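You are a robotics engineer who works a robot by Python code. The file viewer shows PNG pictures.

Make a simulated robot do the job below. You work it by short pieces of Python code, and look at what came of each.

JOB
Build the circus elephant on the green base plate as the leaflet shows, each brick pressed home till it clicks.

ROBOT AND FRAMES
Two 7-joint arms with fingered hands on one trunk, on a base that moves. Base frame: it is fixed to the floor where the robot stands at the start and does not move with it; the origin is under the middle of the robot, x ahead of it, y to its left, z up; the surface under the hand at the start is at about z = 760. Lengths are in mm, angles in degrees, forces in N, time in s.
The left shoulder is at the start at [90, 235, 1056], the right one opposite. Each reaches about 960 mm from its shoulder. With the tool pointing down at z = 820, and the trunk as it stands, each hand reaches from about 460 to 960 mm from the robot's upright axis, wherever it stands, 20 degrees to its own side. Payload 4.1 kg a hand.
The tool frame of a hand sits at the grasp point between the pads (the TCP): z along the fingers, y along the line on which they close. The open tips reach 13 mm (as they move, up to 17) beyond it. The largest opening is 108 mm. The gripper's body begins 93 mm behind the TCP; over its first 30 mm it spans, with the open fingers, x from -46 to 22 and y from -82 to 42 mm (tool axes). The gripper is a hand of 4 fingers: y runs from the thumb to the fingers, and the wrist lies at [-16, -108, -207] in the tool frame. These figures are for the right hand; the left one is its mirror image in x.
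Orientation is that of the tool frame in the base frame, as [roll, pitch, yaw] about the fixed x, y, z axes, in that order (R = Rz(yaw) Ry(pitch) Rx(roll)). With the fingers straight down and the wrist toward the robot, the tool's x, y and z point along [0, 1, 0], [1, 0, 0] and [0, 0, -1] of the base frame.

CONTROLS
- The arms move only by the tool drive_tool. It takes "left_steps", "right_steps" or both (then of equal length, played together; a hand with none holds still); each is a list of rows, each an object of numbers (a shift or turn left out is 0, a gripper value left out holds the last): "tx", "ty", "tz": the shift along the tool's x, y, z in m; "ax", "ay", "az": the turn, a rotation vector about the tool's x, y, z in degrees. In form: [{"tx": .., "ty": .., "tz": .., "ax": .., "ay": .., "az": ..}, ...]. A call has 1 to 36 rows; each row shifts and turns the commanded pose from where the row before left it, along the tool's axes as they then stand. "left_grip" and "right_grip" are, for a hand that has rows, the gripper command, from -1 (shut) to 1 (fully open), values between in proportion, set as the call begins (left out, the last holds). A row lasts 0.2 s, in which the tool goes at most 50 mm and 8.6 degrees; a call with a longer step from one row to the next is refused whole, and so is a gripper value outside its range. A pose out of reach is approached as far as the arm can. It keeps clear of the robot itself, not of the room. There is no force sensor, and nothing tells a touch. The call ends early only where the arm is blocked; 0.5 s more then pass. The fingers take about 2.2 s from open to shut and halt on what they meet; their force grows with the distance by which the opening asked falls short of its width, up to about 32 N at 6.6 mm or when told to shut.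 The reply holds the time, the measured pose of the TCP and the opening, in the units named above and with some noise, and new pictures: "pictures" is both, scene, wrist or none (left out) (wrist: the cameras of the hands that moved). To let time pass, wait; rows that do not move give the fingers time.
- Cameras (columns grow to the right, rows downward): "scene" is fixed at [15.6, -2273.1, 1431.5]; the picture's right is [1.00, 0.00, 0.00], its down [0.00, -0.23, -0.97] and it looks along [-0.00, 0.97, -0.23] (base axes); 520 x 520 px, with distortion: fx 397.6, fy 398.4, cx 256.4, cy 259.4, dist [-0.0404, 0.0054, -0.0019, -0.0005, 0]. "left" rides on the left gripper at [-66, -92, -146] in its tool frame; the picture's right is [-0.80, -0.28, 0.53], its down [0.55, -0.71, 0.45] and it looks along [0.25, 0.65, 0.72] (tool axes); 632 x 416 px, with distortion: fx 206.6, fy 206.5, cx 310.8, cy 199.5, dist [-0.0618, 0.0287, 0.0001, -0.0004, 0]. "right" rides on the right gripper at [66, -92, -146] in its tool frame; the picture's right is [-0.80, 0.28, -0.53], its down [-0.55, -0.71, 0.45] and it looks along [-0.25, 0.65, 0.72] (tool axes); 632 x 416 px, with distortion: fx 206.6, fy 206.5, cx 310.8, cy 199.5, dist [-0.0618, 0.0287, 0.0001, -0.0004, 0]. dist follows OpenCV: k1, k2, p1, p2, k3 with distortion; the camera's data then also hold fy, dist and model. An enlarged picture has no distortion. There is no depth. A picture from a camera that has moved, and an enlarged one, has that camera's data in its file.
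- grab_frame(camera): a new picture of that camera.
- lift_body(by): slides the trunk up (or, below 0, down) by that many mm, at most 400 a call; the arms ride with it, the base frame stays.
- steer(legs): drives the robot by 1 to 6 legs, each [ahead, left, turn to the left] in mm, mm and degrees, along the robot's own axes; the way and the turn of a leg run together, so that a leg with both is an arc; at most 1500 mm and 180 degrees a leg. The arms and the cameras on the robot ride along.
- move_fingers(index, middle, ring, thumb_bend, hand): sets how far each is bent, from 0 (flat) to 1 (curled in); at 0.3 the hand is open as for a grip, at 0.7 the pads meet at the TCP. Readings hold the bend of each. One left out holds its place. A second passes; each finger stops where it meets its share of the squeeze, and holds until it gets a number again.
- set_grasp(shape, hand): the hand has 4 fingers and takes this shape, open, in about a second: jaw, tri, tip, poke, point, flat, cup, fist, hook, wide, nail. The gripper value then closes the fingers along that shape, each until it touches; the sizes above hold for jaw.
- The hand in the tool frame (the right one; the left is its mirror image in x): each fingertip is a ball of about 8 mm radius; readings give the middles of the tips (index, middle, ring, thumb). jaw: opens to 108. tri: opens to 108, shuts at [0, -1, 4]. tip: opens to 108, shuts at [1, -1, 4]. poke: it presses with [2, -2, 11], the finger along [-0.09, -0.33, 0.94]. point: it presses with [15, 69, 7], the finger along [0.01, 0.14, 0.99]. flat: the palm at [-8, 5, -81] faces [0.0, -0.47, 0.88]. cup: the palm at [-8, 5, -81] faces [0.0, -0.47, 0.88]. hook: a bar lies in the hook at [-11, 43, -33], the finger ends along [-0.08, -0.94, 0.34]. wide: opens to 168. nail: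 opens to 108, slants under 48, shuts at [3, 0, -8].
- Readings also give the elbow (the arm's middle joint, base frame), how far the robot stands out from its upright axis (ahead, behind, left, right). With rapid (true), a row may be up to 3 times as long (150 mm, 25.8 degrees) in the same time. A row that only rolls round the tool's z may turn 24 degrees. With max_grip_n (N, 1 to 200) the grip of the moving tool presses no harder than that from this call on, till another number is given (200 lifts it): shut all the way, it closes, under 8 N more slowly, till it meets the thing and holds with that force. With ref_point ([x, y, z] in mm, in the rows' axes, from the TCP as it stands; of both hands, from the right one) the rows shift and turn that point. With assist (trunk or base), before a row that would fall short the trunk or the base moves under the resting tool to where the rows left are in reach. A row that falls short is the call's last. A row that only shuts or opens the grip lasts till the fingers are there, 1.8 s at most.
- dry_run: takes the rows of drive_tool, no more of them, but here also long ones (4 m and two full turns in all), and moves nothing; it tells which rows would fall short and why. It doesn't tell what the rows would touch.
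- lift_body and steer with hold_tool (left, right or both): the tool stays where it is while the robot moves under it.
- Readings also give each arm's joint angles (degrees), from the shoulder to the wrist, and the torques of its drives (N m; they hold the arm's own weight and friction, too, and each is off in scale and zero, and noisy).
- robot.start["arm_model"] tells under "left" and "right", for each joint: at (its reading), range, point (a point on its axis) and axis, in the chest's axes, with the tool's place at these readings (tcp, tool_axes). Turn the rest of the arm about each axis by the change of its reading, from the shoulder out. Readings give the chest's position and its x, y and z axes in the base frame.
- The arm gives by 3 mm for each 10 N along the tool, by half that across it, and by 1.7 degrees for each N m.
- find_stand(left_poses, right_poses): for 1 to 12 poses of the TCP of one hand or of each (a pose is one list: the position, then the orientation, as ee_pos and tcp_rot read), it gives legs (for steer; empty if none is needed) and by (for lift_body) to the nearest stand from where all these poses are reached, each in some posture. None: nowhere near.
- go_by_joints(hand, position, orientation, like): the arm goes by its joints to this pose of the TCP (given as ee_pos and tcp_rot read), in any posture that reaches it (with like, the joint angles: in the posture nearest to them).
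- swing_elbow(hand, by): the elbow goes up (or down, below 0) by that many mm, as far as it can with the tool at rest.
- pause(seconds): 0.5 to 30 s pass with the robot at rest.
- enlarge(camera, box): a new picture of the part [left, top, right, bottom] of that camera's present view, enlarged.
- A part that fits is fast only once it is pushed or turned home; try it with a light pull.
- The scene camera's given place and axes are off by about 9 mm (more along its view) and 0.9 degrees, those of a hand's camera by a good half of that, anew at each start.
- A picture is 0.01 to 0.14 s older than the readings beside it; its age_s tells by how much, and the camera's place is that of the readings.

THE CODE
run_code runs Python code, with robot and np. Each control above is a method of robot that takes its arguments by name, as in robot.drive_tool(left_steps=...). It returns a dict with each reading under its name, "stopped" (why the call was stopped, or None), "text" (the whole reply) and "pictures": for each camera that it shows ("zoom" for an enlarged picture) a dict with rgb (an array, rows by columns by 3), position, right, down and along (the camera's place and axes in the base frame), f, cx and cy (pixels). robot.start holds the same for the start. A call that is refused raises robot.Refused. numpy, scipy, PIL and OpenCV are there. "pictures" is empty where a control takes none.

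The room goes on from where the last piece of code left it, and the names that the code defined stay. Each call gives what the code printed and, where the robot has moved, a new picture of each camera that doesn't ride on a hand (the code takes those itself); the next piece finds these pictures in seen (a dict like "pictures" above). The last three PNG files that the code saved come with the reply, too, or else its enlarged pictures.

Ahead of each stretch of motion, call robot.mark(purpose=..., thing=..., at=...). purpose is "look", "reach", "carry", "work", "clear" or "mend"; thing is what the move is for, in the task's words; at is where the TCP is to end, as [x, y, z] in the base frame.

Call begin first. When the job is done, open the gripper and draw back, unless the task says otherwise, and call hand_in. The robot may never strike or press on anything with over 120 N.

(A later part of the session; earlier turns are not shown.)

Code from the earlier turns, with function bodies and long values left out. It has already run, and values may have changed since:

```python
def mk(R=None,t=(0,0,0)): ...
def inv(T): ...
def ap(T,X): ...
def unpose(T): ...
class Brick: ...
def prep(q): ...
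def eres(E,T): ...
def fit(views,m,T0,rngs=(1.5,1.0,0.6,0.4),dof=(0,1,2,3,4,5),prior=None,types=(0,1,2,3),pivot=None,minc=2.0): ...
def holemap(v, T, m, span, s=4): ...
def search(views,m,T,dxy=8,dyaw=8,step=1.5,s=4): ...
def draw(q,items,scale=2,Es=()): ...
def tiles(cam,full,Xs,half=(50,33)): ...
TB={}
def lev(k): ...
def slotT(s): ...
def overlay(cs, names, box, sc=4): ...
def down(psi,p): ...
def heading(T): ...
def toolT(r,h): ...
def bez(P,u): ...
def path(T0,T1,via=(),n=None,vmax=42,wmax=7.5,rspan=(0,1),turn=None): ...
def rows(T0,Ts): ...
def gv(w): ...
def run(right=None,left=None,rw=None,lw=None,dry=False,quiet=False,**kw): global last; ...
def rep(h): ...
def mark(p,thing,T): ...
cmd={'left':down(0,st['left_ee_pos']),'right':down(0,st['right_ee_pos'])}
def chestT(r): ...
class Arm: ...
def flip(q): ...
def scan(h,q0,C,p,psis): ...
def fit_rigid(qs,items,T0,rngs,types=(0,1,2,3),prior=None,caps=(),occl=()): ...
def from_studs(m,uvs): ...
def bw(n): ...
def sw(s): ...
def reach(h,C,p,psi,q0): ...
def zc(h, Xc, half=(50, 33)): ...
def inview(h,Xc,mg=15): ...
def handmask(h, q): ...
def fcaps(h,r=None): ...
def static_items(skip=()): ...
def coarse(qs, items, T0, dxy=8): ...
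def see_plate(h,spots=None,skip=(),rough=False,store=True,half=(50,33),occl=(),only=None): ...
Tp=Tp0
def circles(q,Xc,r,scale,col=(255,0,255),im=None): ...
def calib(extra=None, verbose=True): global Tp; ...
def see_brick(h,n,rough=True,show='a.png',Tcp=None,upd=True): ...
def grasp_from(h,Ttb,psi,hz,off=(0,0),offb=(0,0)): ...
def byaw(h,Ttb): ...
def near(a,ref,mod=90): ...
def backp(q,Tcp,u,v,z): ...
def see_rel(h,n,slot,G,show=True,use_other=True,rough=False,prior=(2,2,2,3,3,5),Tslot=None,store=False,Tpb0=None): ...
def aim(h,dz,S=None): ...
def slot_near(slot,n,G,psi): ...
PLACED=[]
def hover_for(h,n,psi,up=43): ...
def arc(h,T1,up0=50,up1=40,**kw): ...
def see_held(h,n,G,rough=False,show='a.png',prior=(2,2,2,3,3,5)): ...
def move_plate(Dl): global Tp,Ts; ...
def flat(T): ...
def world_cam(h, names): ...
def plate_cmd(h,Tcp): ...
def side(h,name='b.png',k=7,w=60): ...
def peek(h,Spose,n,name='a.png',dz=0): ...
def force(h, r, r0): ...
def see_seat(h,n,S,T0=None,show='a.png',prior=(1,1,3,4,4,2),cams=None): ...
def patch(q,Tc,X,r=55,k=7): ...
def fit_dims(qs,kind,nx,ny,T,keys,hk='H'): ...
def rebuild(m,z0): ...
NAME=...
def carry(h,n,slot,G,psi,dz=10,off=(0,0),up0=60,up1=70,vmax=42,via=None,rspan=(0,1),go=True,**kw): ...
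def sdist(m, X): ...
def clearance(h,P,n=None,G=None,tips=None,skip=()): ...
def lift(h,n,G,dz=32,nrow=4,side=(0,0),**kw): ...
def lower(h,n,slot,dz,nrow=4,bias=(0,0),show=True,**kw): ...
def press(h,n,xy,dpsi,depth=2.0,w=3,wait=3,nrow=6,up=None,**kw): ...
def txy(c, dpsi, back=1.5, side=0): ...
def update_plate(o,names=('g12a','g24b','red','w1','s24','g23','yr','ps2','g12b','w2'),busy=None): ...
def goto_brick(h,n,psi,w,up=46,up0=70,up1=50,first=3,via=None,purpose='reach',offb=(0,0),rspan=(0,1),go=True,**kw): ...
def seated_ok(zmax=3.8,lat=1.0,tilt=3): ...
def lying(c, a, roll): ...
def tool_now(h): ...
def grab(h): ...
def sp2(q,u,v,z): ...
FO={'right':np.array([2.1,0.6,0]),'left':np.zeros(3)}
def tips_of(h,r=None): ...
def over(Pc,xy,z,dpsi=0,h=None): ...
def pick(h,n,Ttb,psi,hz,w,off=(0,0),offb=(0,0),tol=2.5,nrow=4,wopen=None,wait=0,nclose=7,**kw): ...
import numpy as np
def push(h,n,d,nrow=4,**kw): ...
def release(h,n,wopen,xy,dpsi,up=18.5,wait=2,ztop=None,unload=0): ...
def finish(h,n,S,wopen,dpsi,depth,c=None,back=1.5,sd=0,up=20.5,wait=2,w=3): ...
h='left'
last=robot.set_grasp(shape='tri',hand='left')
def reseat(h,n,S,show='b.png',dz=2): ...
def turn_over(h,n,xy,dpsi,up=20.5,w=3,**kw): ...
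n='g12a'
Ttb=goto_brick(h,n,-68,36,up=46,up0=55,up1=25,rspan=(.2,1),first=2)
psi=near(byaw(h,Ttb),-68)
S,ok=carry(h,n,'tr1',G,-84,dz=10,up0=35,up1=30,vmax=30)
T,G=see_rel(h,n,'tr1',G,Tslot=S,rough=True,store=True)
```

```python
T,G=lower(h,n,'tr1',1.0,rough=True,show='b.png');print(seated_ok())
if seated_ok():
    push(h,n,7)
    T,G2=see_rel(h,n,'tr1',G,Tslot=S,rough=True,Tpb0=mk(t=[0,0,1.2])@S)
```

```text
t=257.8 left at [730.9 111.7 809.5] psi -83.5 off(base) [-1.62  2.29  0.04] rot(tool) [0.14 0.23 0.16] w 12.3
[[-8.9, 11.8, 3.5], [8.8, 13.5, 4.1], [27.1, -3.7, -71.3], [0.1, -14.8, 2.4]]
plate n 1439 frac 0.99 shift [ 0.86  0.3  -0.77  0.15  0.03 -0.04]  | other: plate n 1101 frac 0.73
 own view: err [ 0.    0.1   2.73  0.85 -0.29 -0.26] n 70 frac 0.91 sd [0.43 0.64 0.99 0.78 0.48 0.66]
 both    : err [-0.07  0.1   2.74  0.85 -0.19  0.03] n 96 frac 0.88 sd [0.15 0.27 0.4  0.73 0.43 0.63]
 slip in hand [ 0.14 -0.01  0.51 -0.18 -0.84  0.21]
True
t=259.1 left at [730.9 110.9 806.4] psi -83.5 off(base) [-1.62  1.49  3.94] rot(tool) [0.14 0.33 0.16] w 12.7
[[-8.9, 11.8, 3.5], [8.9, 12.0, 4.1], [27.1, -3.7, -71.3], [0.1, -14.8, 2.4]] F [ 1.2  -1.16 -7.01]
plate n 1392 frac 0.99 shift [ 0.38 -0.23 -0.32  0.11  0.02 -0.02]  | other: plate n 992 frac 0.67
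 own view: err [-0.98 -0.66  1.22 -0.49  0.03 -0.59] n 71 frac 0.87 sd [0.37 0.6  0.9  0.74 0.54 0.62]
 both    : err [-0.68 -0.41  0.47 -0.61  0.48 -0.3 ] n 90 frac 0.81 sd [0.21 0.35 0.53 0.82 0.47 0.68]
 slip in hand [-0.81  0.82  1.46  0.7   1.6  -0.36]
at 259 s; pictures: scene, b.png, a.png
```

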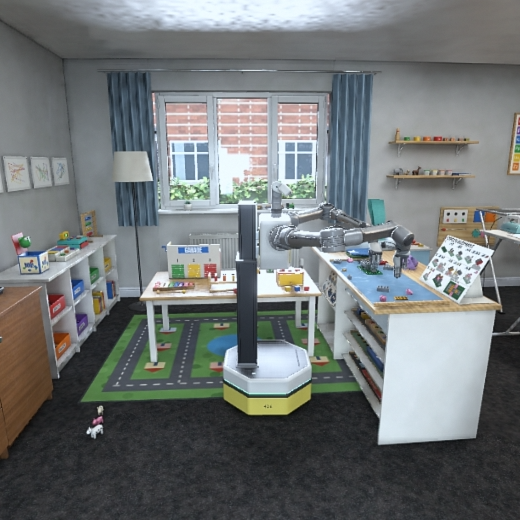

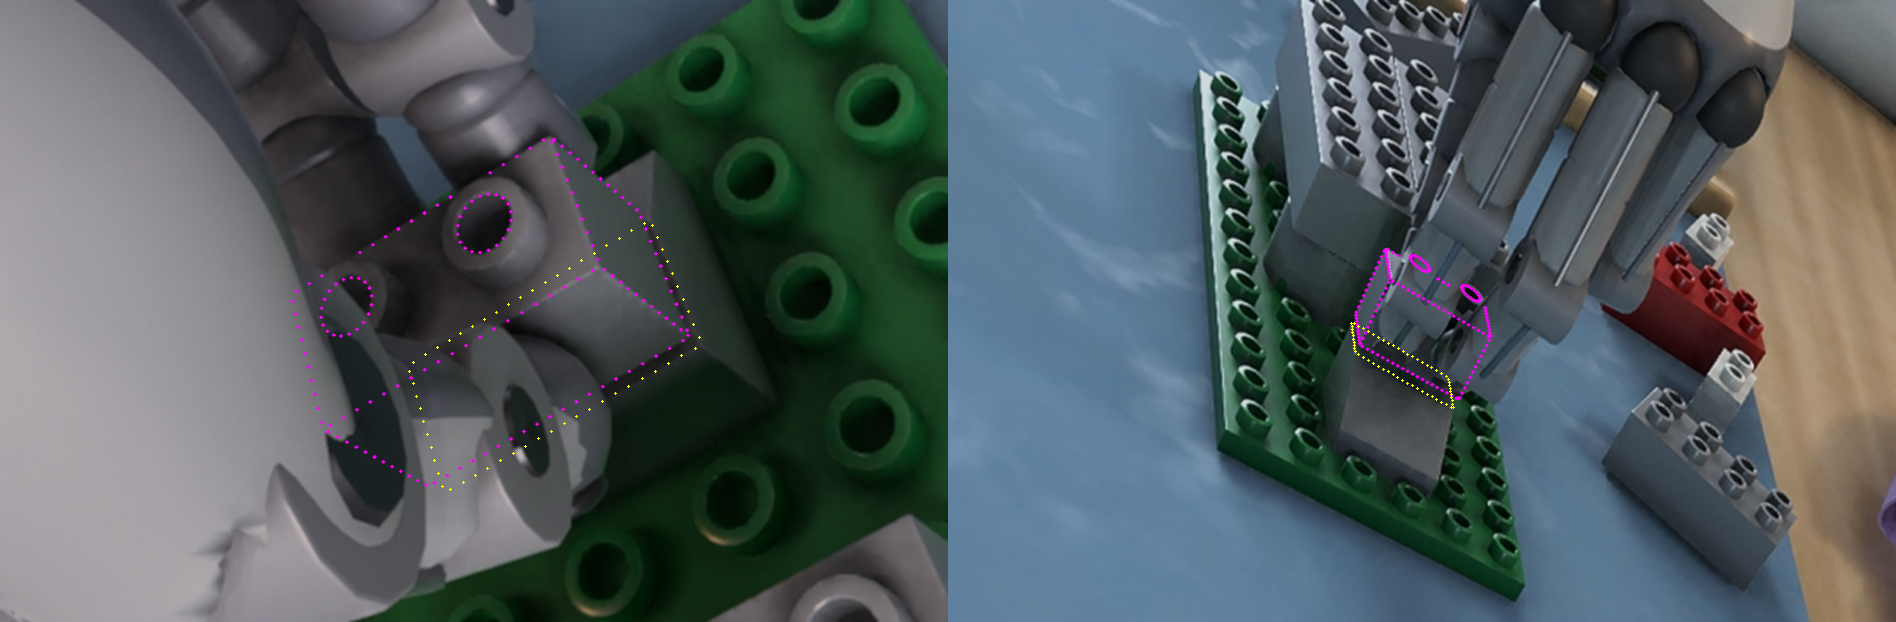

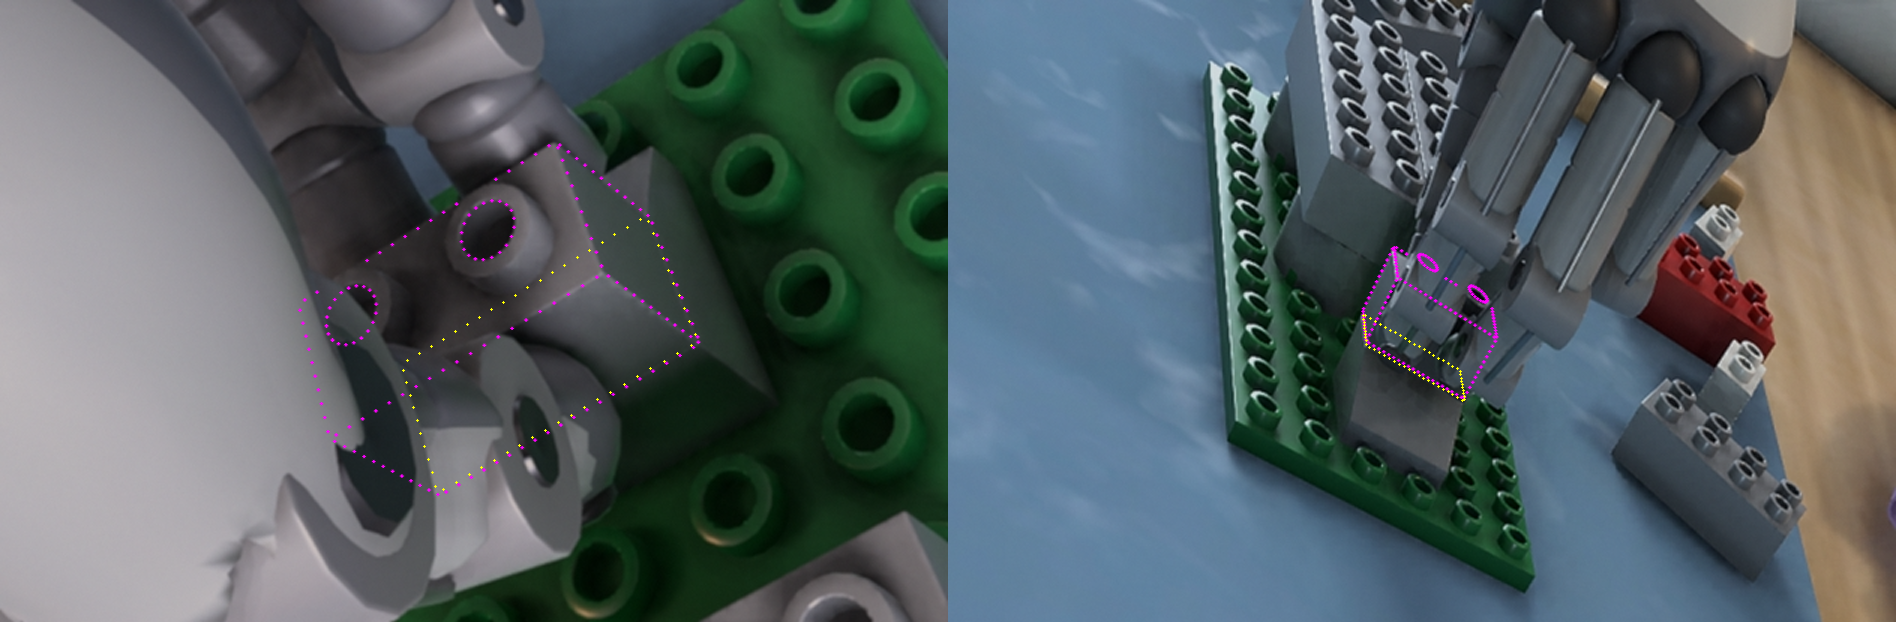

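```python
push(h,n,3.5,nrow=2)
T,G2=see_rel(h,n,'tr1',G2,Tslot=S,rough=False,Tpb0=S,show=False)
A=mk(t=[0,0,7])@cmd[h];mark('clear',NAME[n],mk(t=[0,0,30])@A)
run(left=[A,A]+path(A,mk(t=[0,0,22])@A,n=3),lw=28)
T=see_seat(h,n,S,show='b.png')
```

```text
t=260.0 left at [731.5 111.  804.6] psi -83.5 off(base) [-1.02  1.59  5.64] rot(tool) [0.14 0.33 0.16] w 12.8
[[-8.9, 11.8, 3.5], [9.0, 11.5, 2.0], [27.1, -3.7, -71.3], [0.1, -14.8, 2.4]] F [-0.72 -0.13 -0.74]
plate n 1361 frac 0.99 shift [ 1.28  0.1  -0.32  0.09 -0.02 -0.03]  | other: plate n 1276 frac 0.87
 own view: err [-0.52 -0.36  0.3  -0.65  0.36 -0.31] n 71 frac 0.91 sd [0.35 0.64 0.92 0.9  0.46 0.64]
 both    : err [-0.5  -0.3   0.07 -0.72  0.65 -0.24] n 83 frac 0.81 sd [0.28 0.49 0.73 0.87 0.45 0.68]
 slip in hand [ 0.13 -0.02  1.73  0.17  0.1   0.05]
t=261.5 left at [730.4 111.7 828.6] psi -83.5 off(base) [-2.12  2.29  0.64] rot(tool) [0.24 0.13 0.15] w 28.2
  left plate n 1100 frac 0.98 shift [ 1.03 -0.52  0.48  0.11  0.06 -0.07]
  right plate n 2139 frac 0.90 shift [-2.15 -1.11 -2.34 -0.08 -0.15 -0.22]
g12a seat err [ 0.32  0.21 -0.16  0.33 -0.55 -0.1 ] n 148 frac 0.74 sd [0.1  0.16 0.23 0.81 0.47 0.43]
at 262 s; pictures: scene, b.png
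```

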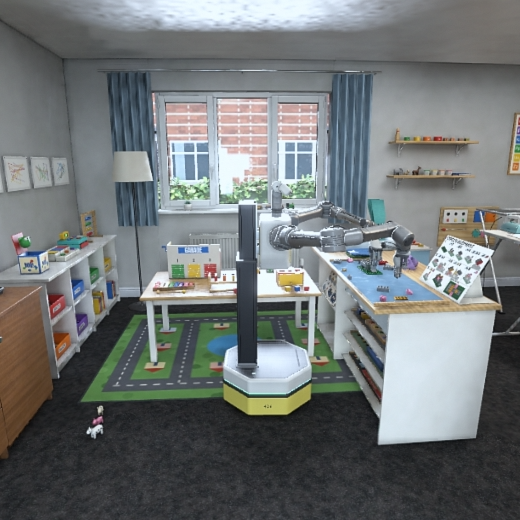

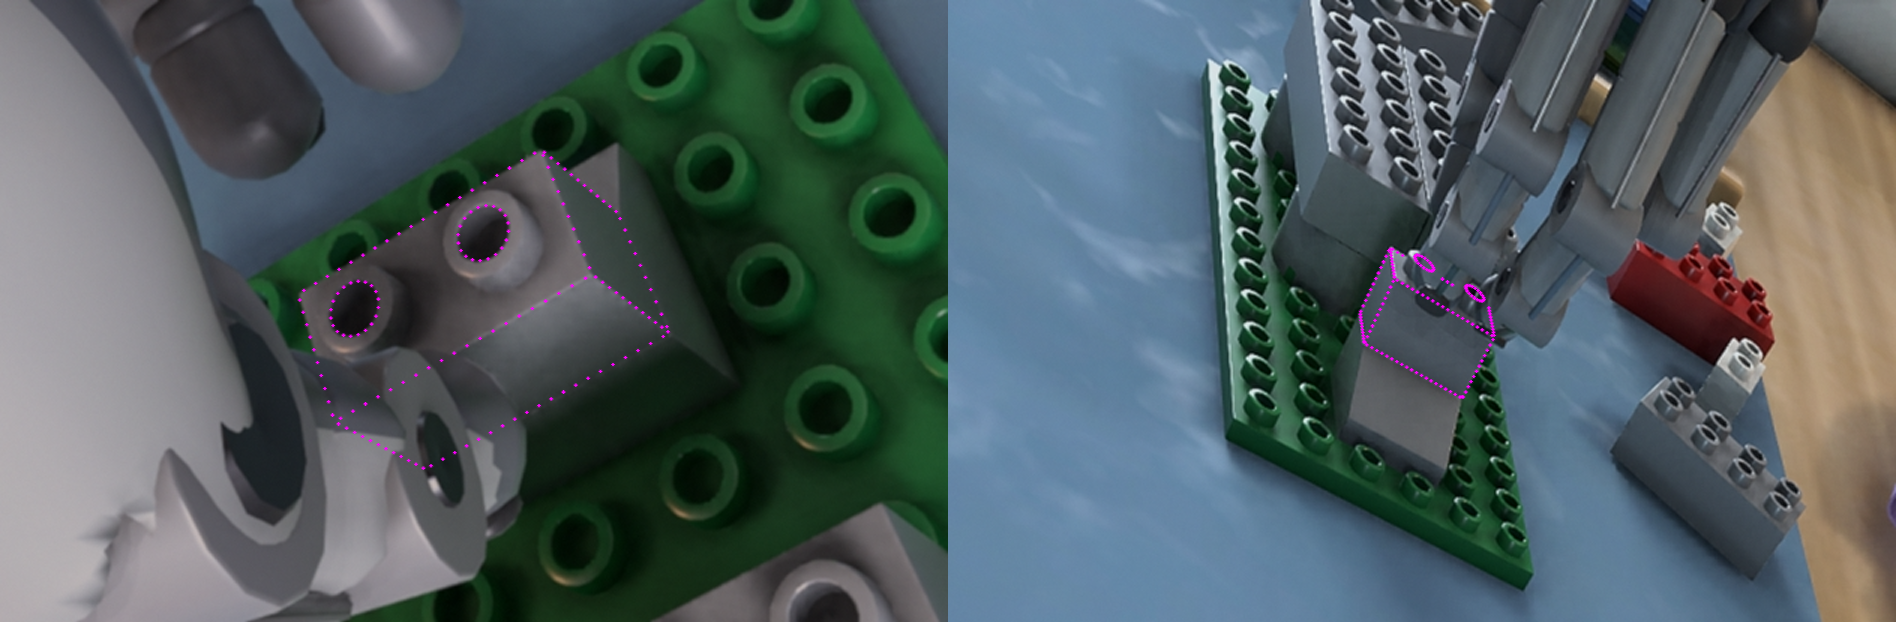

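```python
PLACED.append(n);TB[n]=S
BIAS={'left':np.array([1.3,-2.2,0.5]),'right':np.array([1.3,0,0.5])}
def goto_brick(h,n,psi,w,up=46,up0=70,up1=50,first=3,via=None,purpose='reach',offb=(0,0),rspan=(0,1),go=True,other=None,**kw):
    Hv=down(psi,ap(Tp@TB[n],[offb[0],offb[1],0])+[0,0,up]+BIAS[h])@mk(t=-FO[h]);p0=cmd[h][:3,3]
    P=path(cmd[h],Hv,via or [p0+[0,0,up0],p0+[0,0,up0],Hv[:3,3]+[0,0,up1]],rspan=rspan)
    t=run(**{h:P},dry=True);print(len(P),t.split('\n')[0]);print(clearance(h,P))
    if not t.startswith('every row') or not go: return None
    mark(purpose,NAME[n],Hv)
    if first: run(**{h:P[:first]},quiet=True)
    run(**{h:P[first:],h[0]+'w':w},**kw);print(last[h+'_fingertips'])
    Ttb=see_brick(h,n);print('brick in tool',unpose(Ttb));return Ttb
def carry(h,n,slot,G,psi,dz=10,off=(0,0),up0=60,up1=70,vmax=42,via=None,rspan=(0,1),go=True,**kw):
    S=slot_near(slot,n,G,psi);Hv=Tp@mk(t=[off[0],off[1],dz])@S@inv(G);p0=cmd[h][:3,3];p1=Hv[:3,3]
    mkP=lambda H:path(cmd[h],H,via or [p0+[0,0,up0],p1+[0,0,up1],p1+[0,0,up1*.6]],vmax=vmax,rspan=rspan)
    c=clearance(h,mkP(Hv),n,G);Hv=mk(t=BIAS[h])@Hv;P=mkP(Hv)
    t=run(**{h:P},dry=True);print(len(P),'psi %.1f'%heading(Hv),t.split('\n')[0]);ok=t.startswith('every row')
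    print('clearance on the way',c)
    if not ok or not go: return S,False
    mark('carry',NAME[n],Hv);run(**{h:P},**kw);print(last[h+'_fingertips']);return S,True
n='g24b';print(unpose(Tp@TB[n]))
Ttb=goto_brick(h,n,-24,84,up=46,up0=35,up1=40,rspan=(.1,1),first=0)
```

```text
[854.36 192.95 767.5    0.05   0.03 -23.44]
11 every row is in reach
tip-g12a:14 tip-g12a:25 - - - - - - - tip-g24b:18 tip-g24b:11
t=264.2 left at [853.6 194.1 813.6] psi -24.1 off(base) [-1.42  3.06 -0.4 ] rot(tool) [-0.1 -0.   0.1] w 84.6
[[-9.9, 49.5, 4.1], [9.6, 50.9, 3.4], [26.1, -8.1, -59.7], [5.1, -50.2, 3.6]]
g24b n 522 rms 0.37 frac 0.92 vs predicted [ 0.84  1.06 -0.95 -0.05  0.01 -0.  ] sd [0.12 0.08 0.23 0.13 0.14 0.09]
brick in tool [  0.11   1.4   47.48 179.97  -0.08  89.36]
at 264 s; pictures: scene, a.png
```

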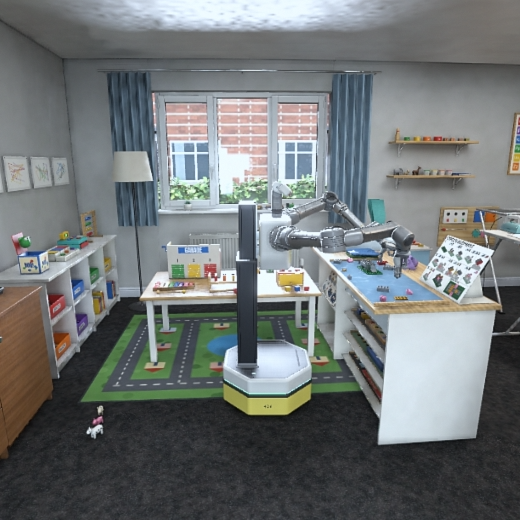

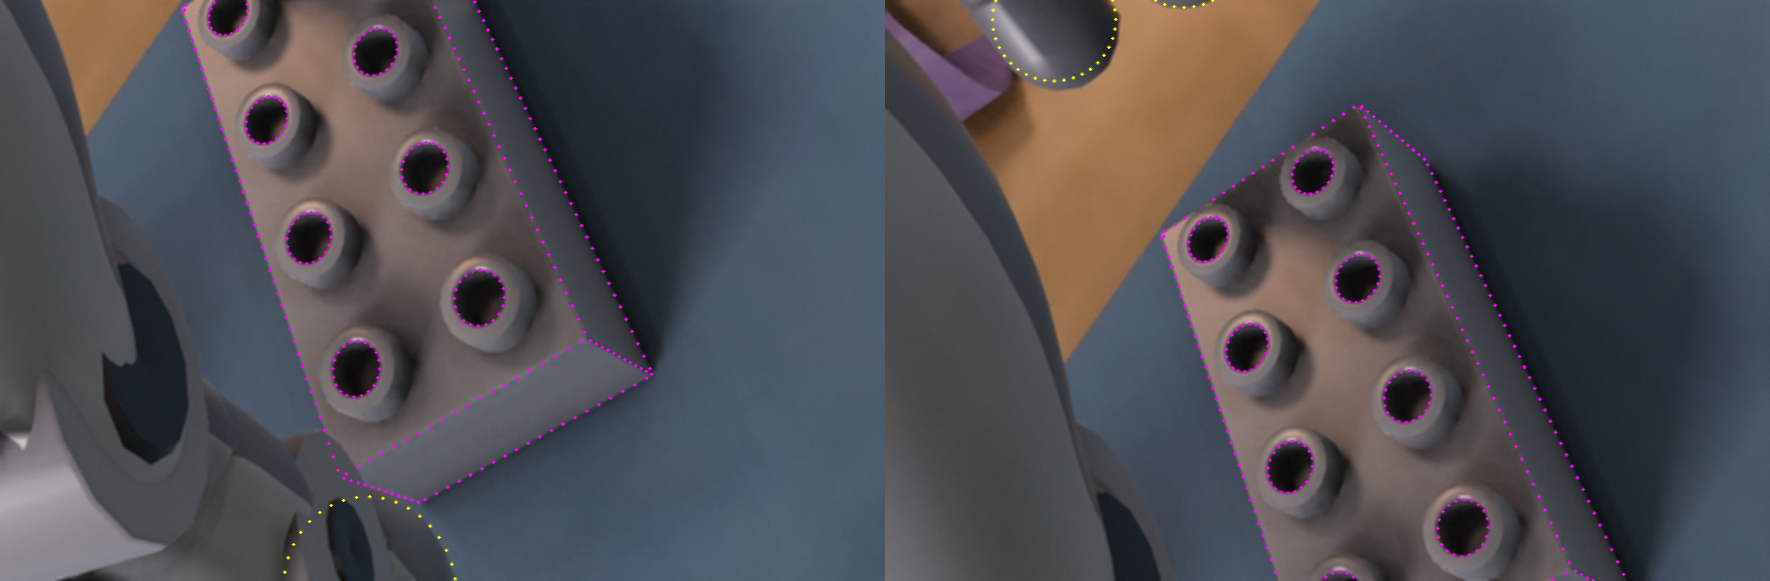

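```python
psi=near(byaw(h,Ttb),-24);print(psi)
G,ok=pick(h,n,Ttb,psi,16,54,off=(-1.2,0),nrow=4,nclose=5,max_grip_n=14);print(ok)
if ok: G,ok=lift(h,n,G,32,side=(-3,0));print(ok)
S,_=carry(h,n,'back',G,6,dz=10,up0=70,up1=45,go=False)
```

```text
-23.35664281789965
t=265.3 left at [853.9 192.8 782.5] psi -23.6 off(base) [-1.32  3.06 -0.02] rot(tool) [0.1  0.   0.24] w 84.6
g24b n 379 rms 0.45 frac 0.95 vs predicted [ 0.04 -0.63 -0.14 -0.07  0.03  0.07] sd [0.15 0.09 0.24 0.13 0.14 0.1 ]
brick in tool [  1.07   1.82  15.51 179.94   0.01  89.79] off [-0.13  1.12 -0.49] [[-9.9, 49.5, 4.1], [9.6, 50.9, 3.4], [26.1, -8.1, -59.7], [5.1, -50.2, 3.6]]
t=267.6 left at [855.1 192.1 782.8] psi -23.6 off(base) [-0.9   2.81 -0.11] rot(tool) [ 0.   -0.    0.24] w 58.0
[[-8.8, 35.6, 4.0], [8.9, 36.5, 3.0], [27.2, -4.1, -71.2], [4.4, -37.7, 2.7]]
g24b in tool [   0.11   -0.28   15.69 -179.89   -0.19   89.71] n 328 frac 0.90 slip [-1.21 -1.05  0.21  0.17  0.19  0.08]
True
t=268.9 left at [851.5 192.1 814.1] psi -23.7 off(base) [-1.5   2.81 -0.81] rot(tool) [ 0.   -0.    0.34] w 58.0
[[-10.0, 35.4, 3.4], [8.9, 36.5, 3.0], [27.2, -4.1, -71.2], [4.4, -37.7, 2.7]]
g24b in tool [  -0.08   -0.33   15.73 -179.78   -0.27   90.16] n 306 frac 0.83 slip [-0.05 -0.2  -0.03  0.12  0.08 -0.45]
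True
7 psi 6.6 every row is in reach
clearance on the way - - - - - b26b:20 b26b:7
at 269 s; pictures: scene, b.png, a.png
```

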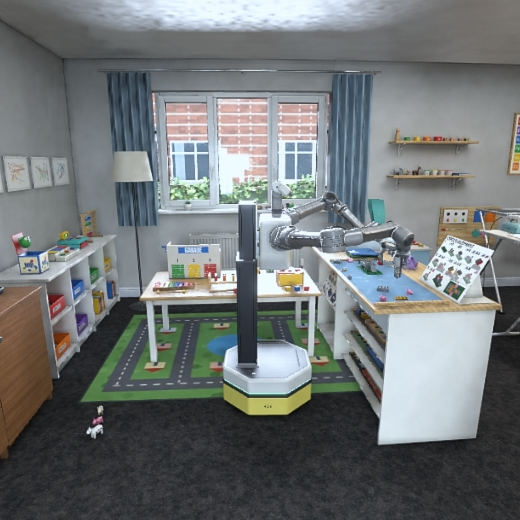

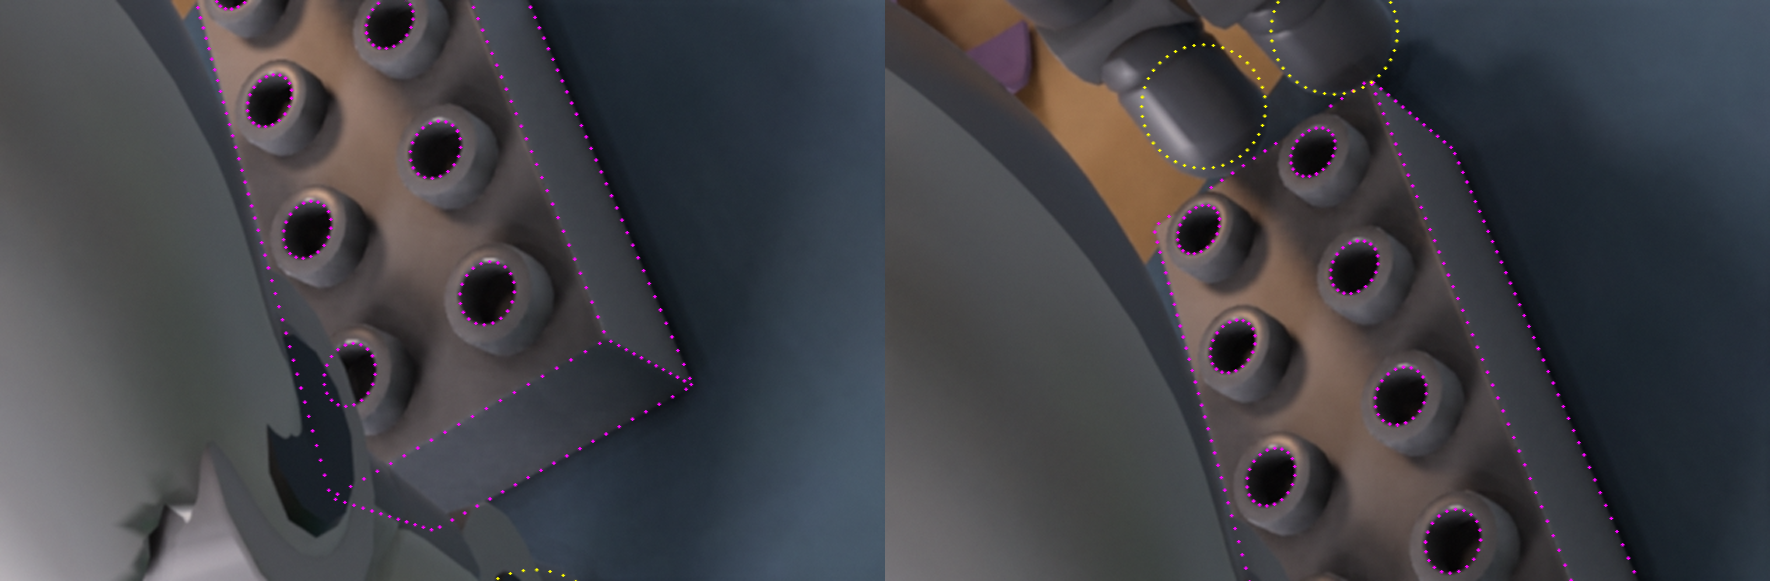

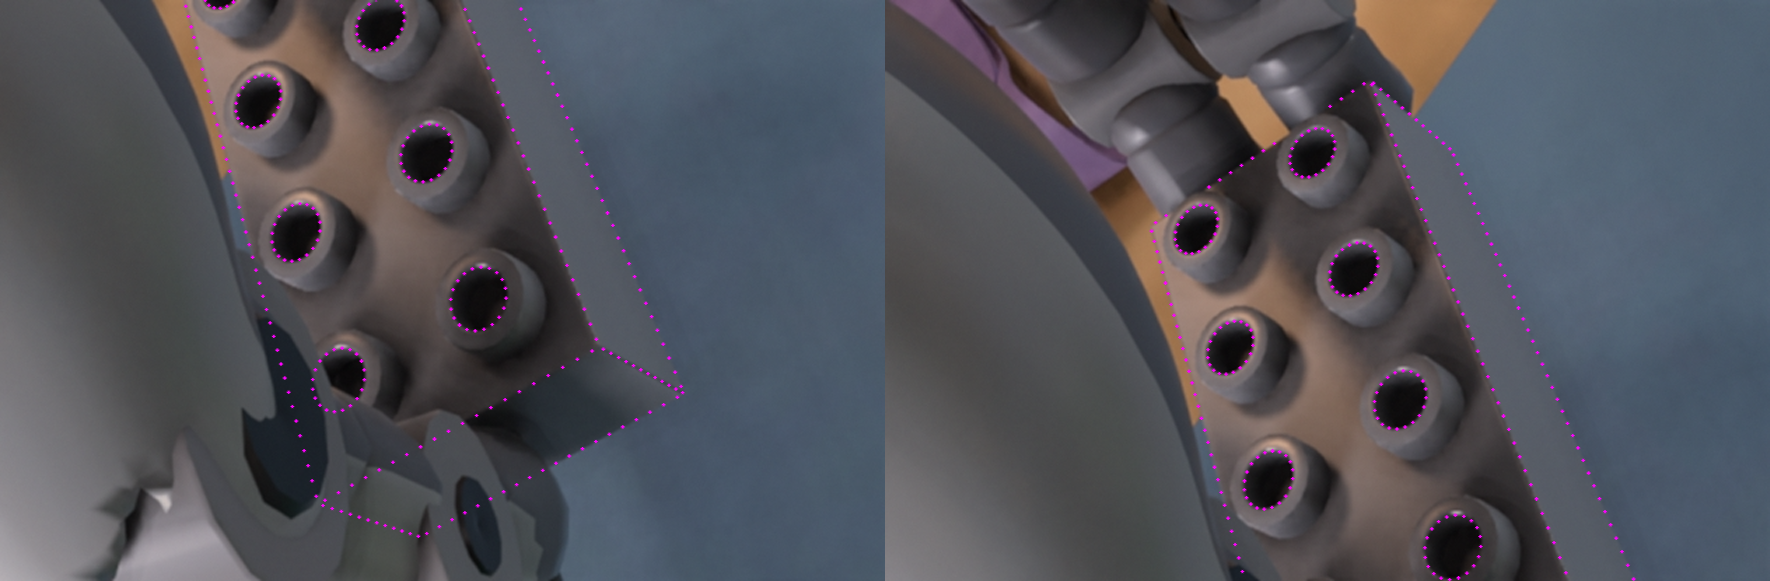

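```python
S,ok=carry(h,n,'back',G,6,dz=10,up0=70,up1=45,vmax=36)
T,G=see_rel(h,n,'back',G,Tslot=S,rough=True,store=True)
```

```text
8 psi 6.6 every row is in reach
clearance on the way - - - - - - b26a:18 b26b:7
t=271.0 left at [719.2 233.4 837.5] psi 6.4 off(base) [-0.7   3.27 -0.48] rot(tool) [ 0.07 -0.03  0.17] w 58.0
[[-10.0, 35.4, 3.4], [8.9, 36.5, 3.0], [27.2, -4.1, -71.2], [4.4, -37.7, 2.7]]
plate n 2133 frac 0.95 shift [-0.   -0.47 -0.18 -0.03  0.15 -0.16]  | other: plate n 1383 frac 0.69
 own view: err [-0.16  0.1  10.54 -0.33 -0.5   0.26] n 354 frac 0.96 sd [0.22 0.12 0.33 0.19 0.26 0.12]
 both    : err [-0.21  0.23 10.38 -0.24 -0.53  0.22] n 551 frac 0.84 sd [0.08 0.05 0.11 0.17 0.19 0.11]
 slip in hand [-0.18 -0.01  0.1  -0.31  0.14  0.19]
at 271 s; pictures: scene, a.png
```

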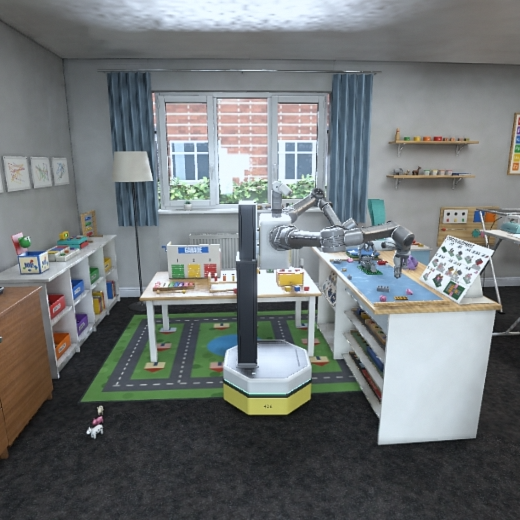

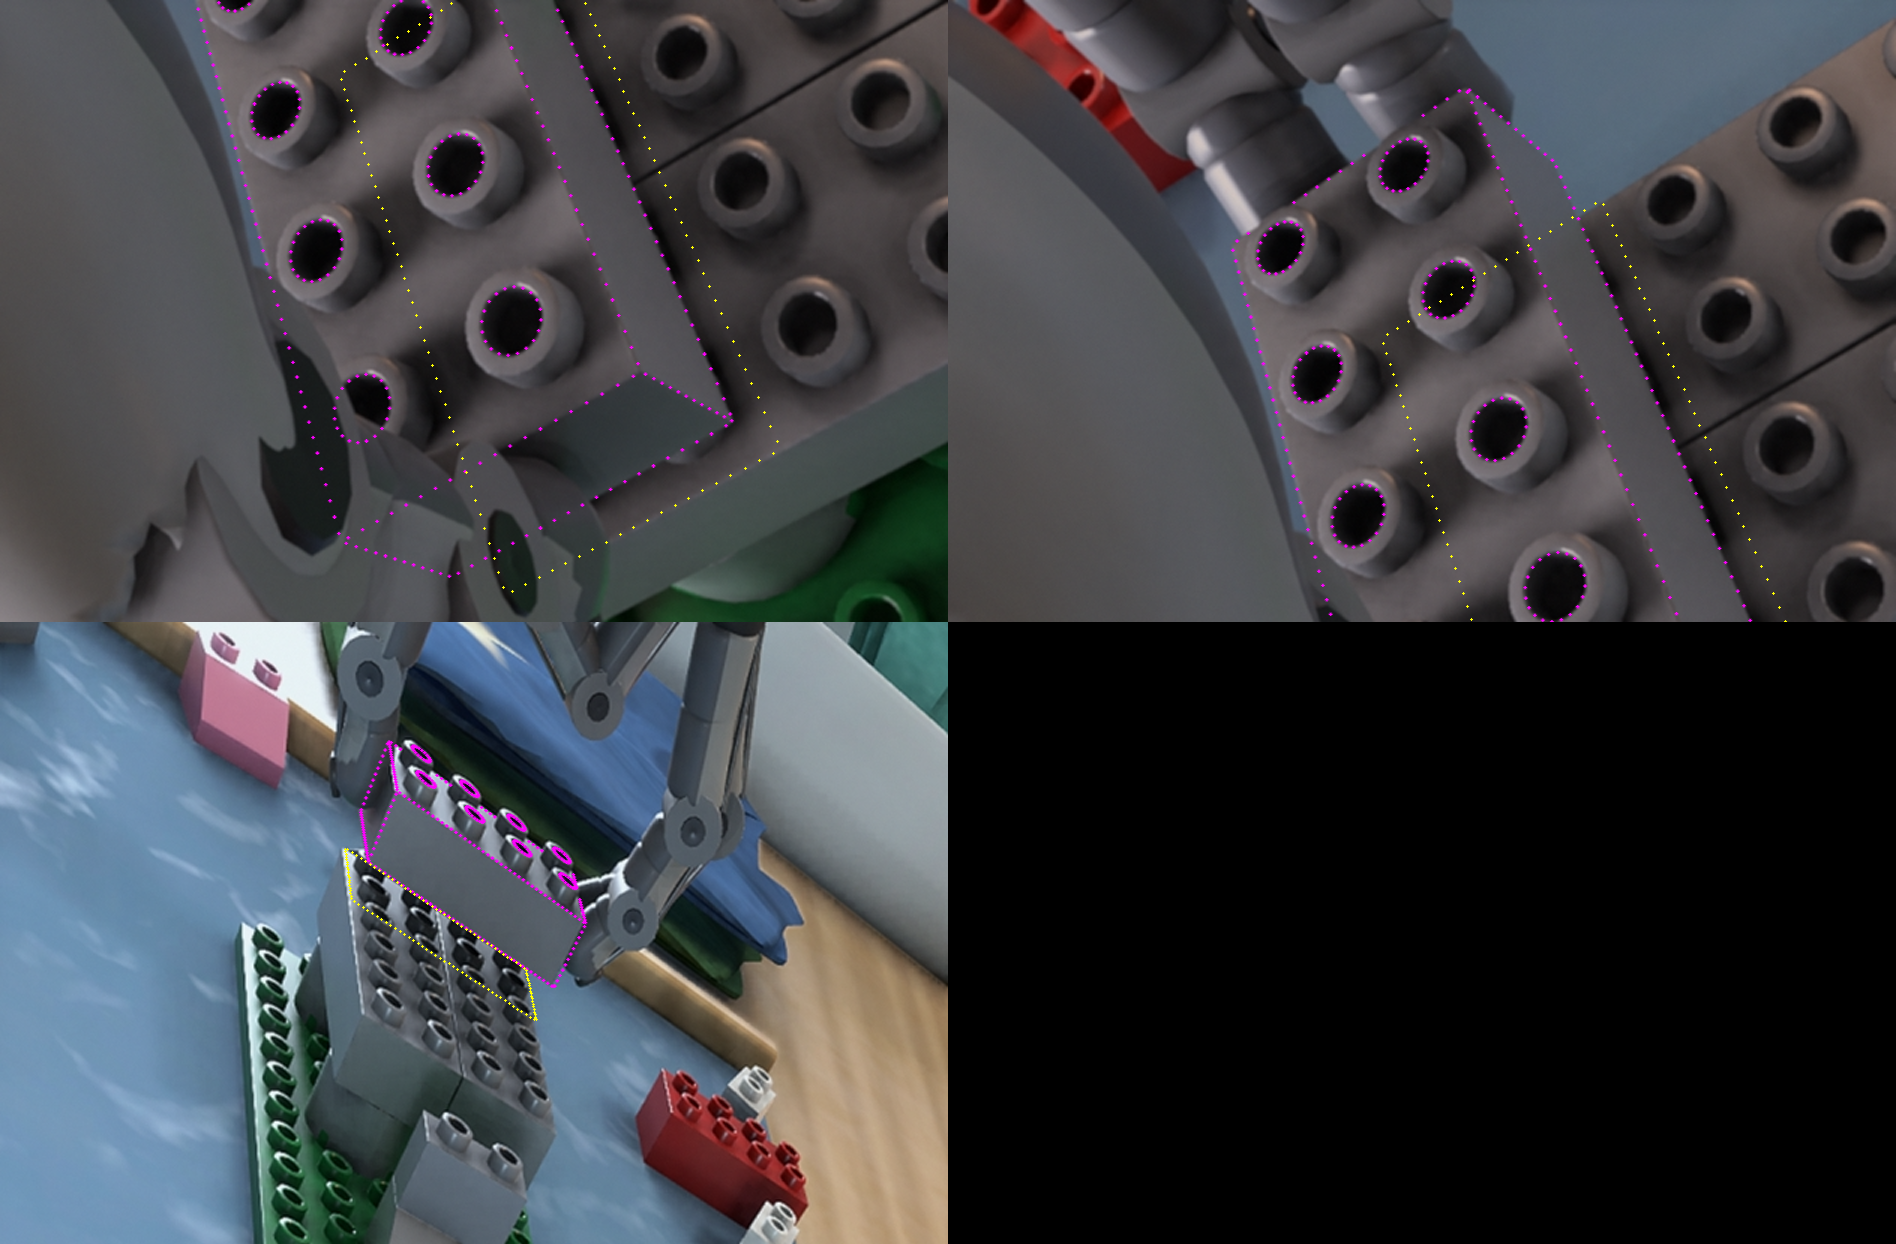

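```python
T,G=lower(h,n,'back',0.5,rough=True,show='c.png');print(seated_ok())
if seated_ok(): T=finish(h,n,S,74,0,9)
```

```text
t=272.3 left at [717.5 232.5 830.1] psi 6.4 off(base) [-2.16  2.71  2.  ] rot(tool) [-0.19 -0.07 -0.05] w 57.7
[[-10.0, 35.4, 3.4], [8.9, 36.5, 3.0], [27.2, -4.1, -71.2], [4.4, -37.7, 2.7]]
plate n 2053 frac 0.94 shift [ 0.13 -0.39 -0.22 -0.04  0.15 -0.04]  | other: plate n 1358 frac 0.75
 own view: err [ 0.25 -0.35  3.62 -0.   -0.91  0.02] n 343 frac 0.96 sd [0.2  0.12 0.31 0.18 0.26 0.12]
 both    : err [ 0.2  -0.24  3.48  0.07 -0.93 -0.01] n 570 frac 0.88 sd [0.08 0.06 0.11 0.17 0.19 0.11]
 slip in hand [-0.07 -0.24  0.49 -0.93  0.25 -0.06]
True
t=274.9 left at [715.6 234.1 855.2] psi 6.4 off(base) [-0.3   2.27 -0.4 ] rot(tool) [-0.1   0.4  -0.03] w 74.1
  left plate n 1696 frac 0.94 shift [ 0.5   0.16 -0.16 -0.01  0.18 -0.04]
  right plate n 2214 frac 0.82 shift [-1.3  -1.79 -1.86 -0.15 -0.08 -0.02]
g24b seat err [ 0.02 -0.01  3.17  0.2  -0.85 -0.01] n 827 frac 0.91 sd [0.07 0.05 0.1  0.17 0.15 0.1 ]
t=280.2 left at [719.5 232.8 845.3] psi 6.6 off(base) [ 1.8   3.75 18.73] rot(tool) [-1.3   0.2  -0.29] w 3.8
[[-8.7, 3.9, 1.8], [9.3, 7.2, 3.3], [26.5, -7.9, -59.9], [0.2, -13.2, 3.5]] F [ -3.6   -6.37 -36.8 ]
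  left plate n 1634 frac 0.95 shift [-0.66 -0.22 -0.68 -0.09  0.16 -0.04]
  right plate n 2206 frac 0.81 shift [-0.17 -0.66 -1.   -0.09 -0.13 -0.1 ]
g24b seat err [-0.65  0.14 -0.09  0.28  1.16  0.01] n 375 frac 0.75 sd [0.09 0.08 0.16 0.26 0.25 0.15]
at 280 s; pictures: scene, c.png, b.png, a.png
```

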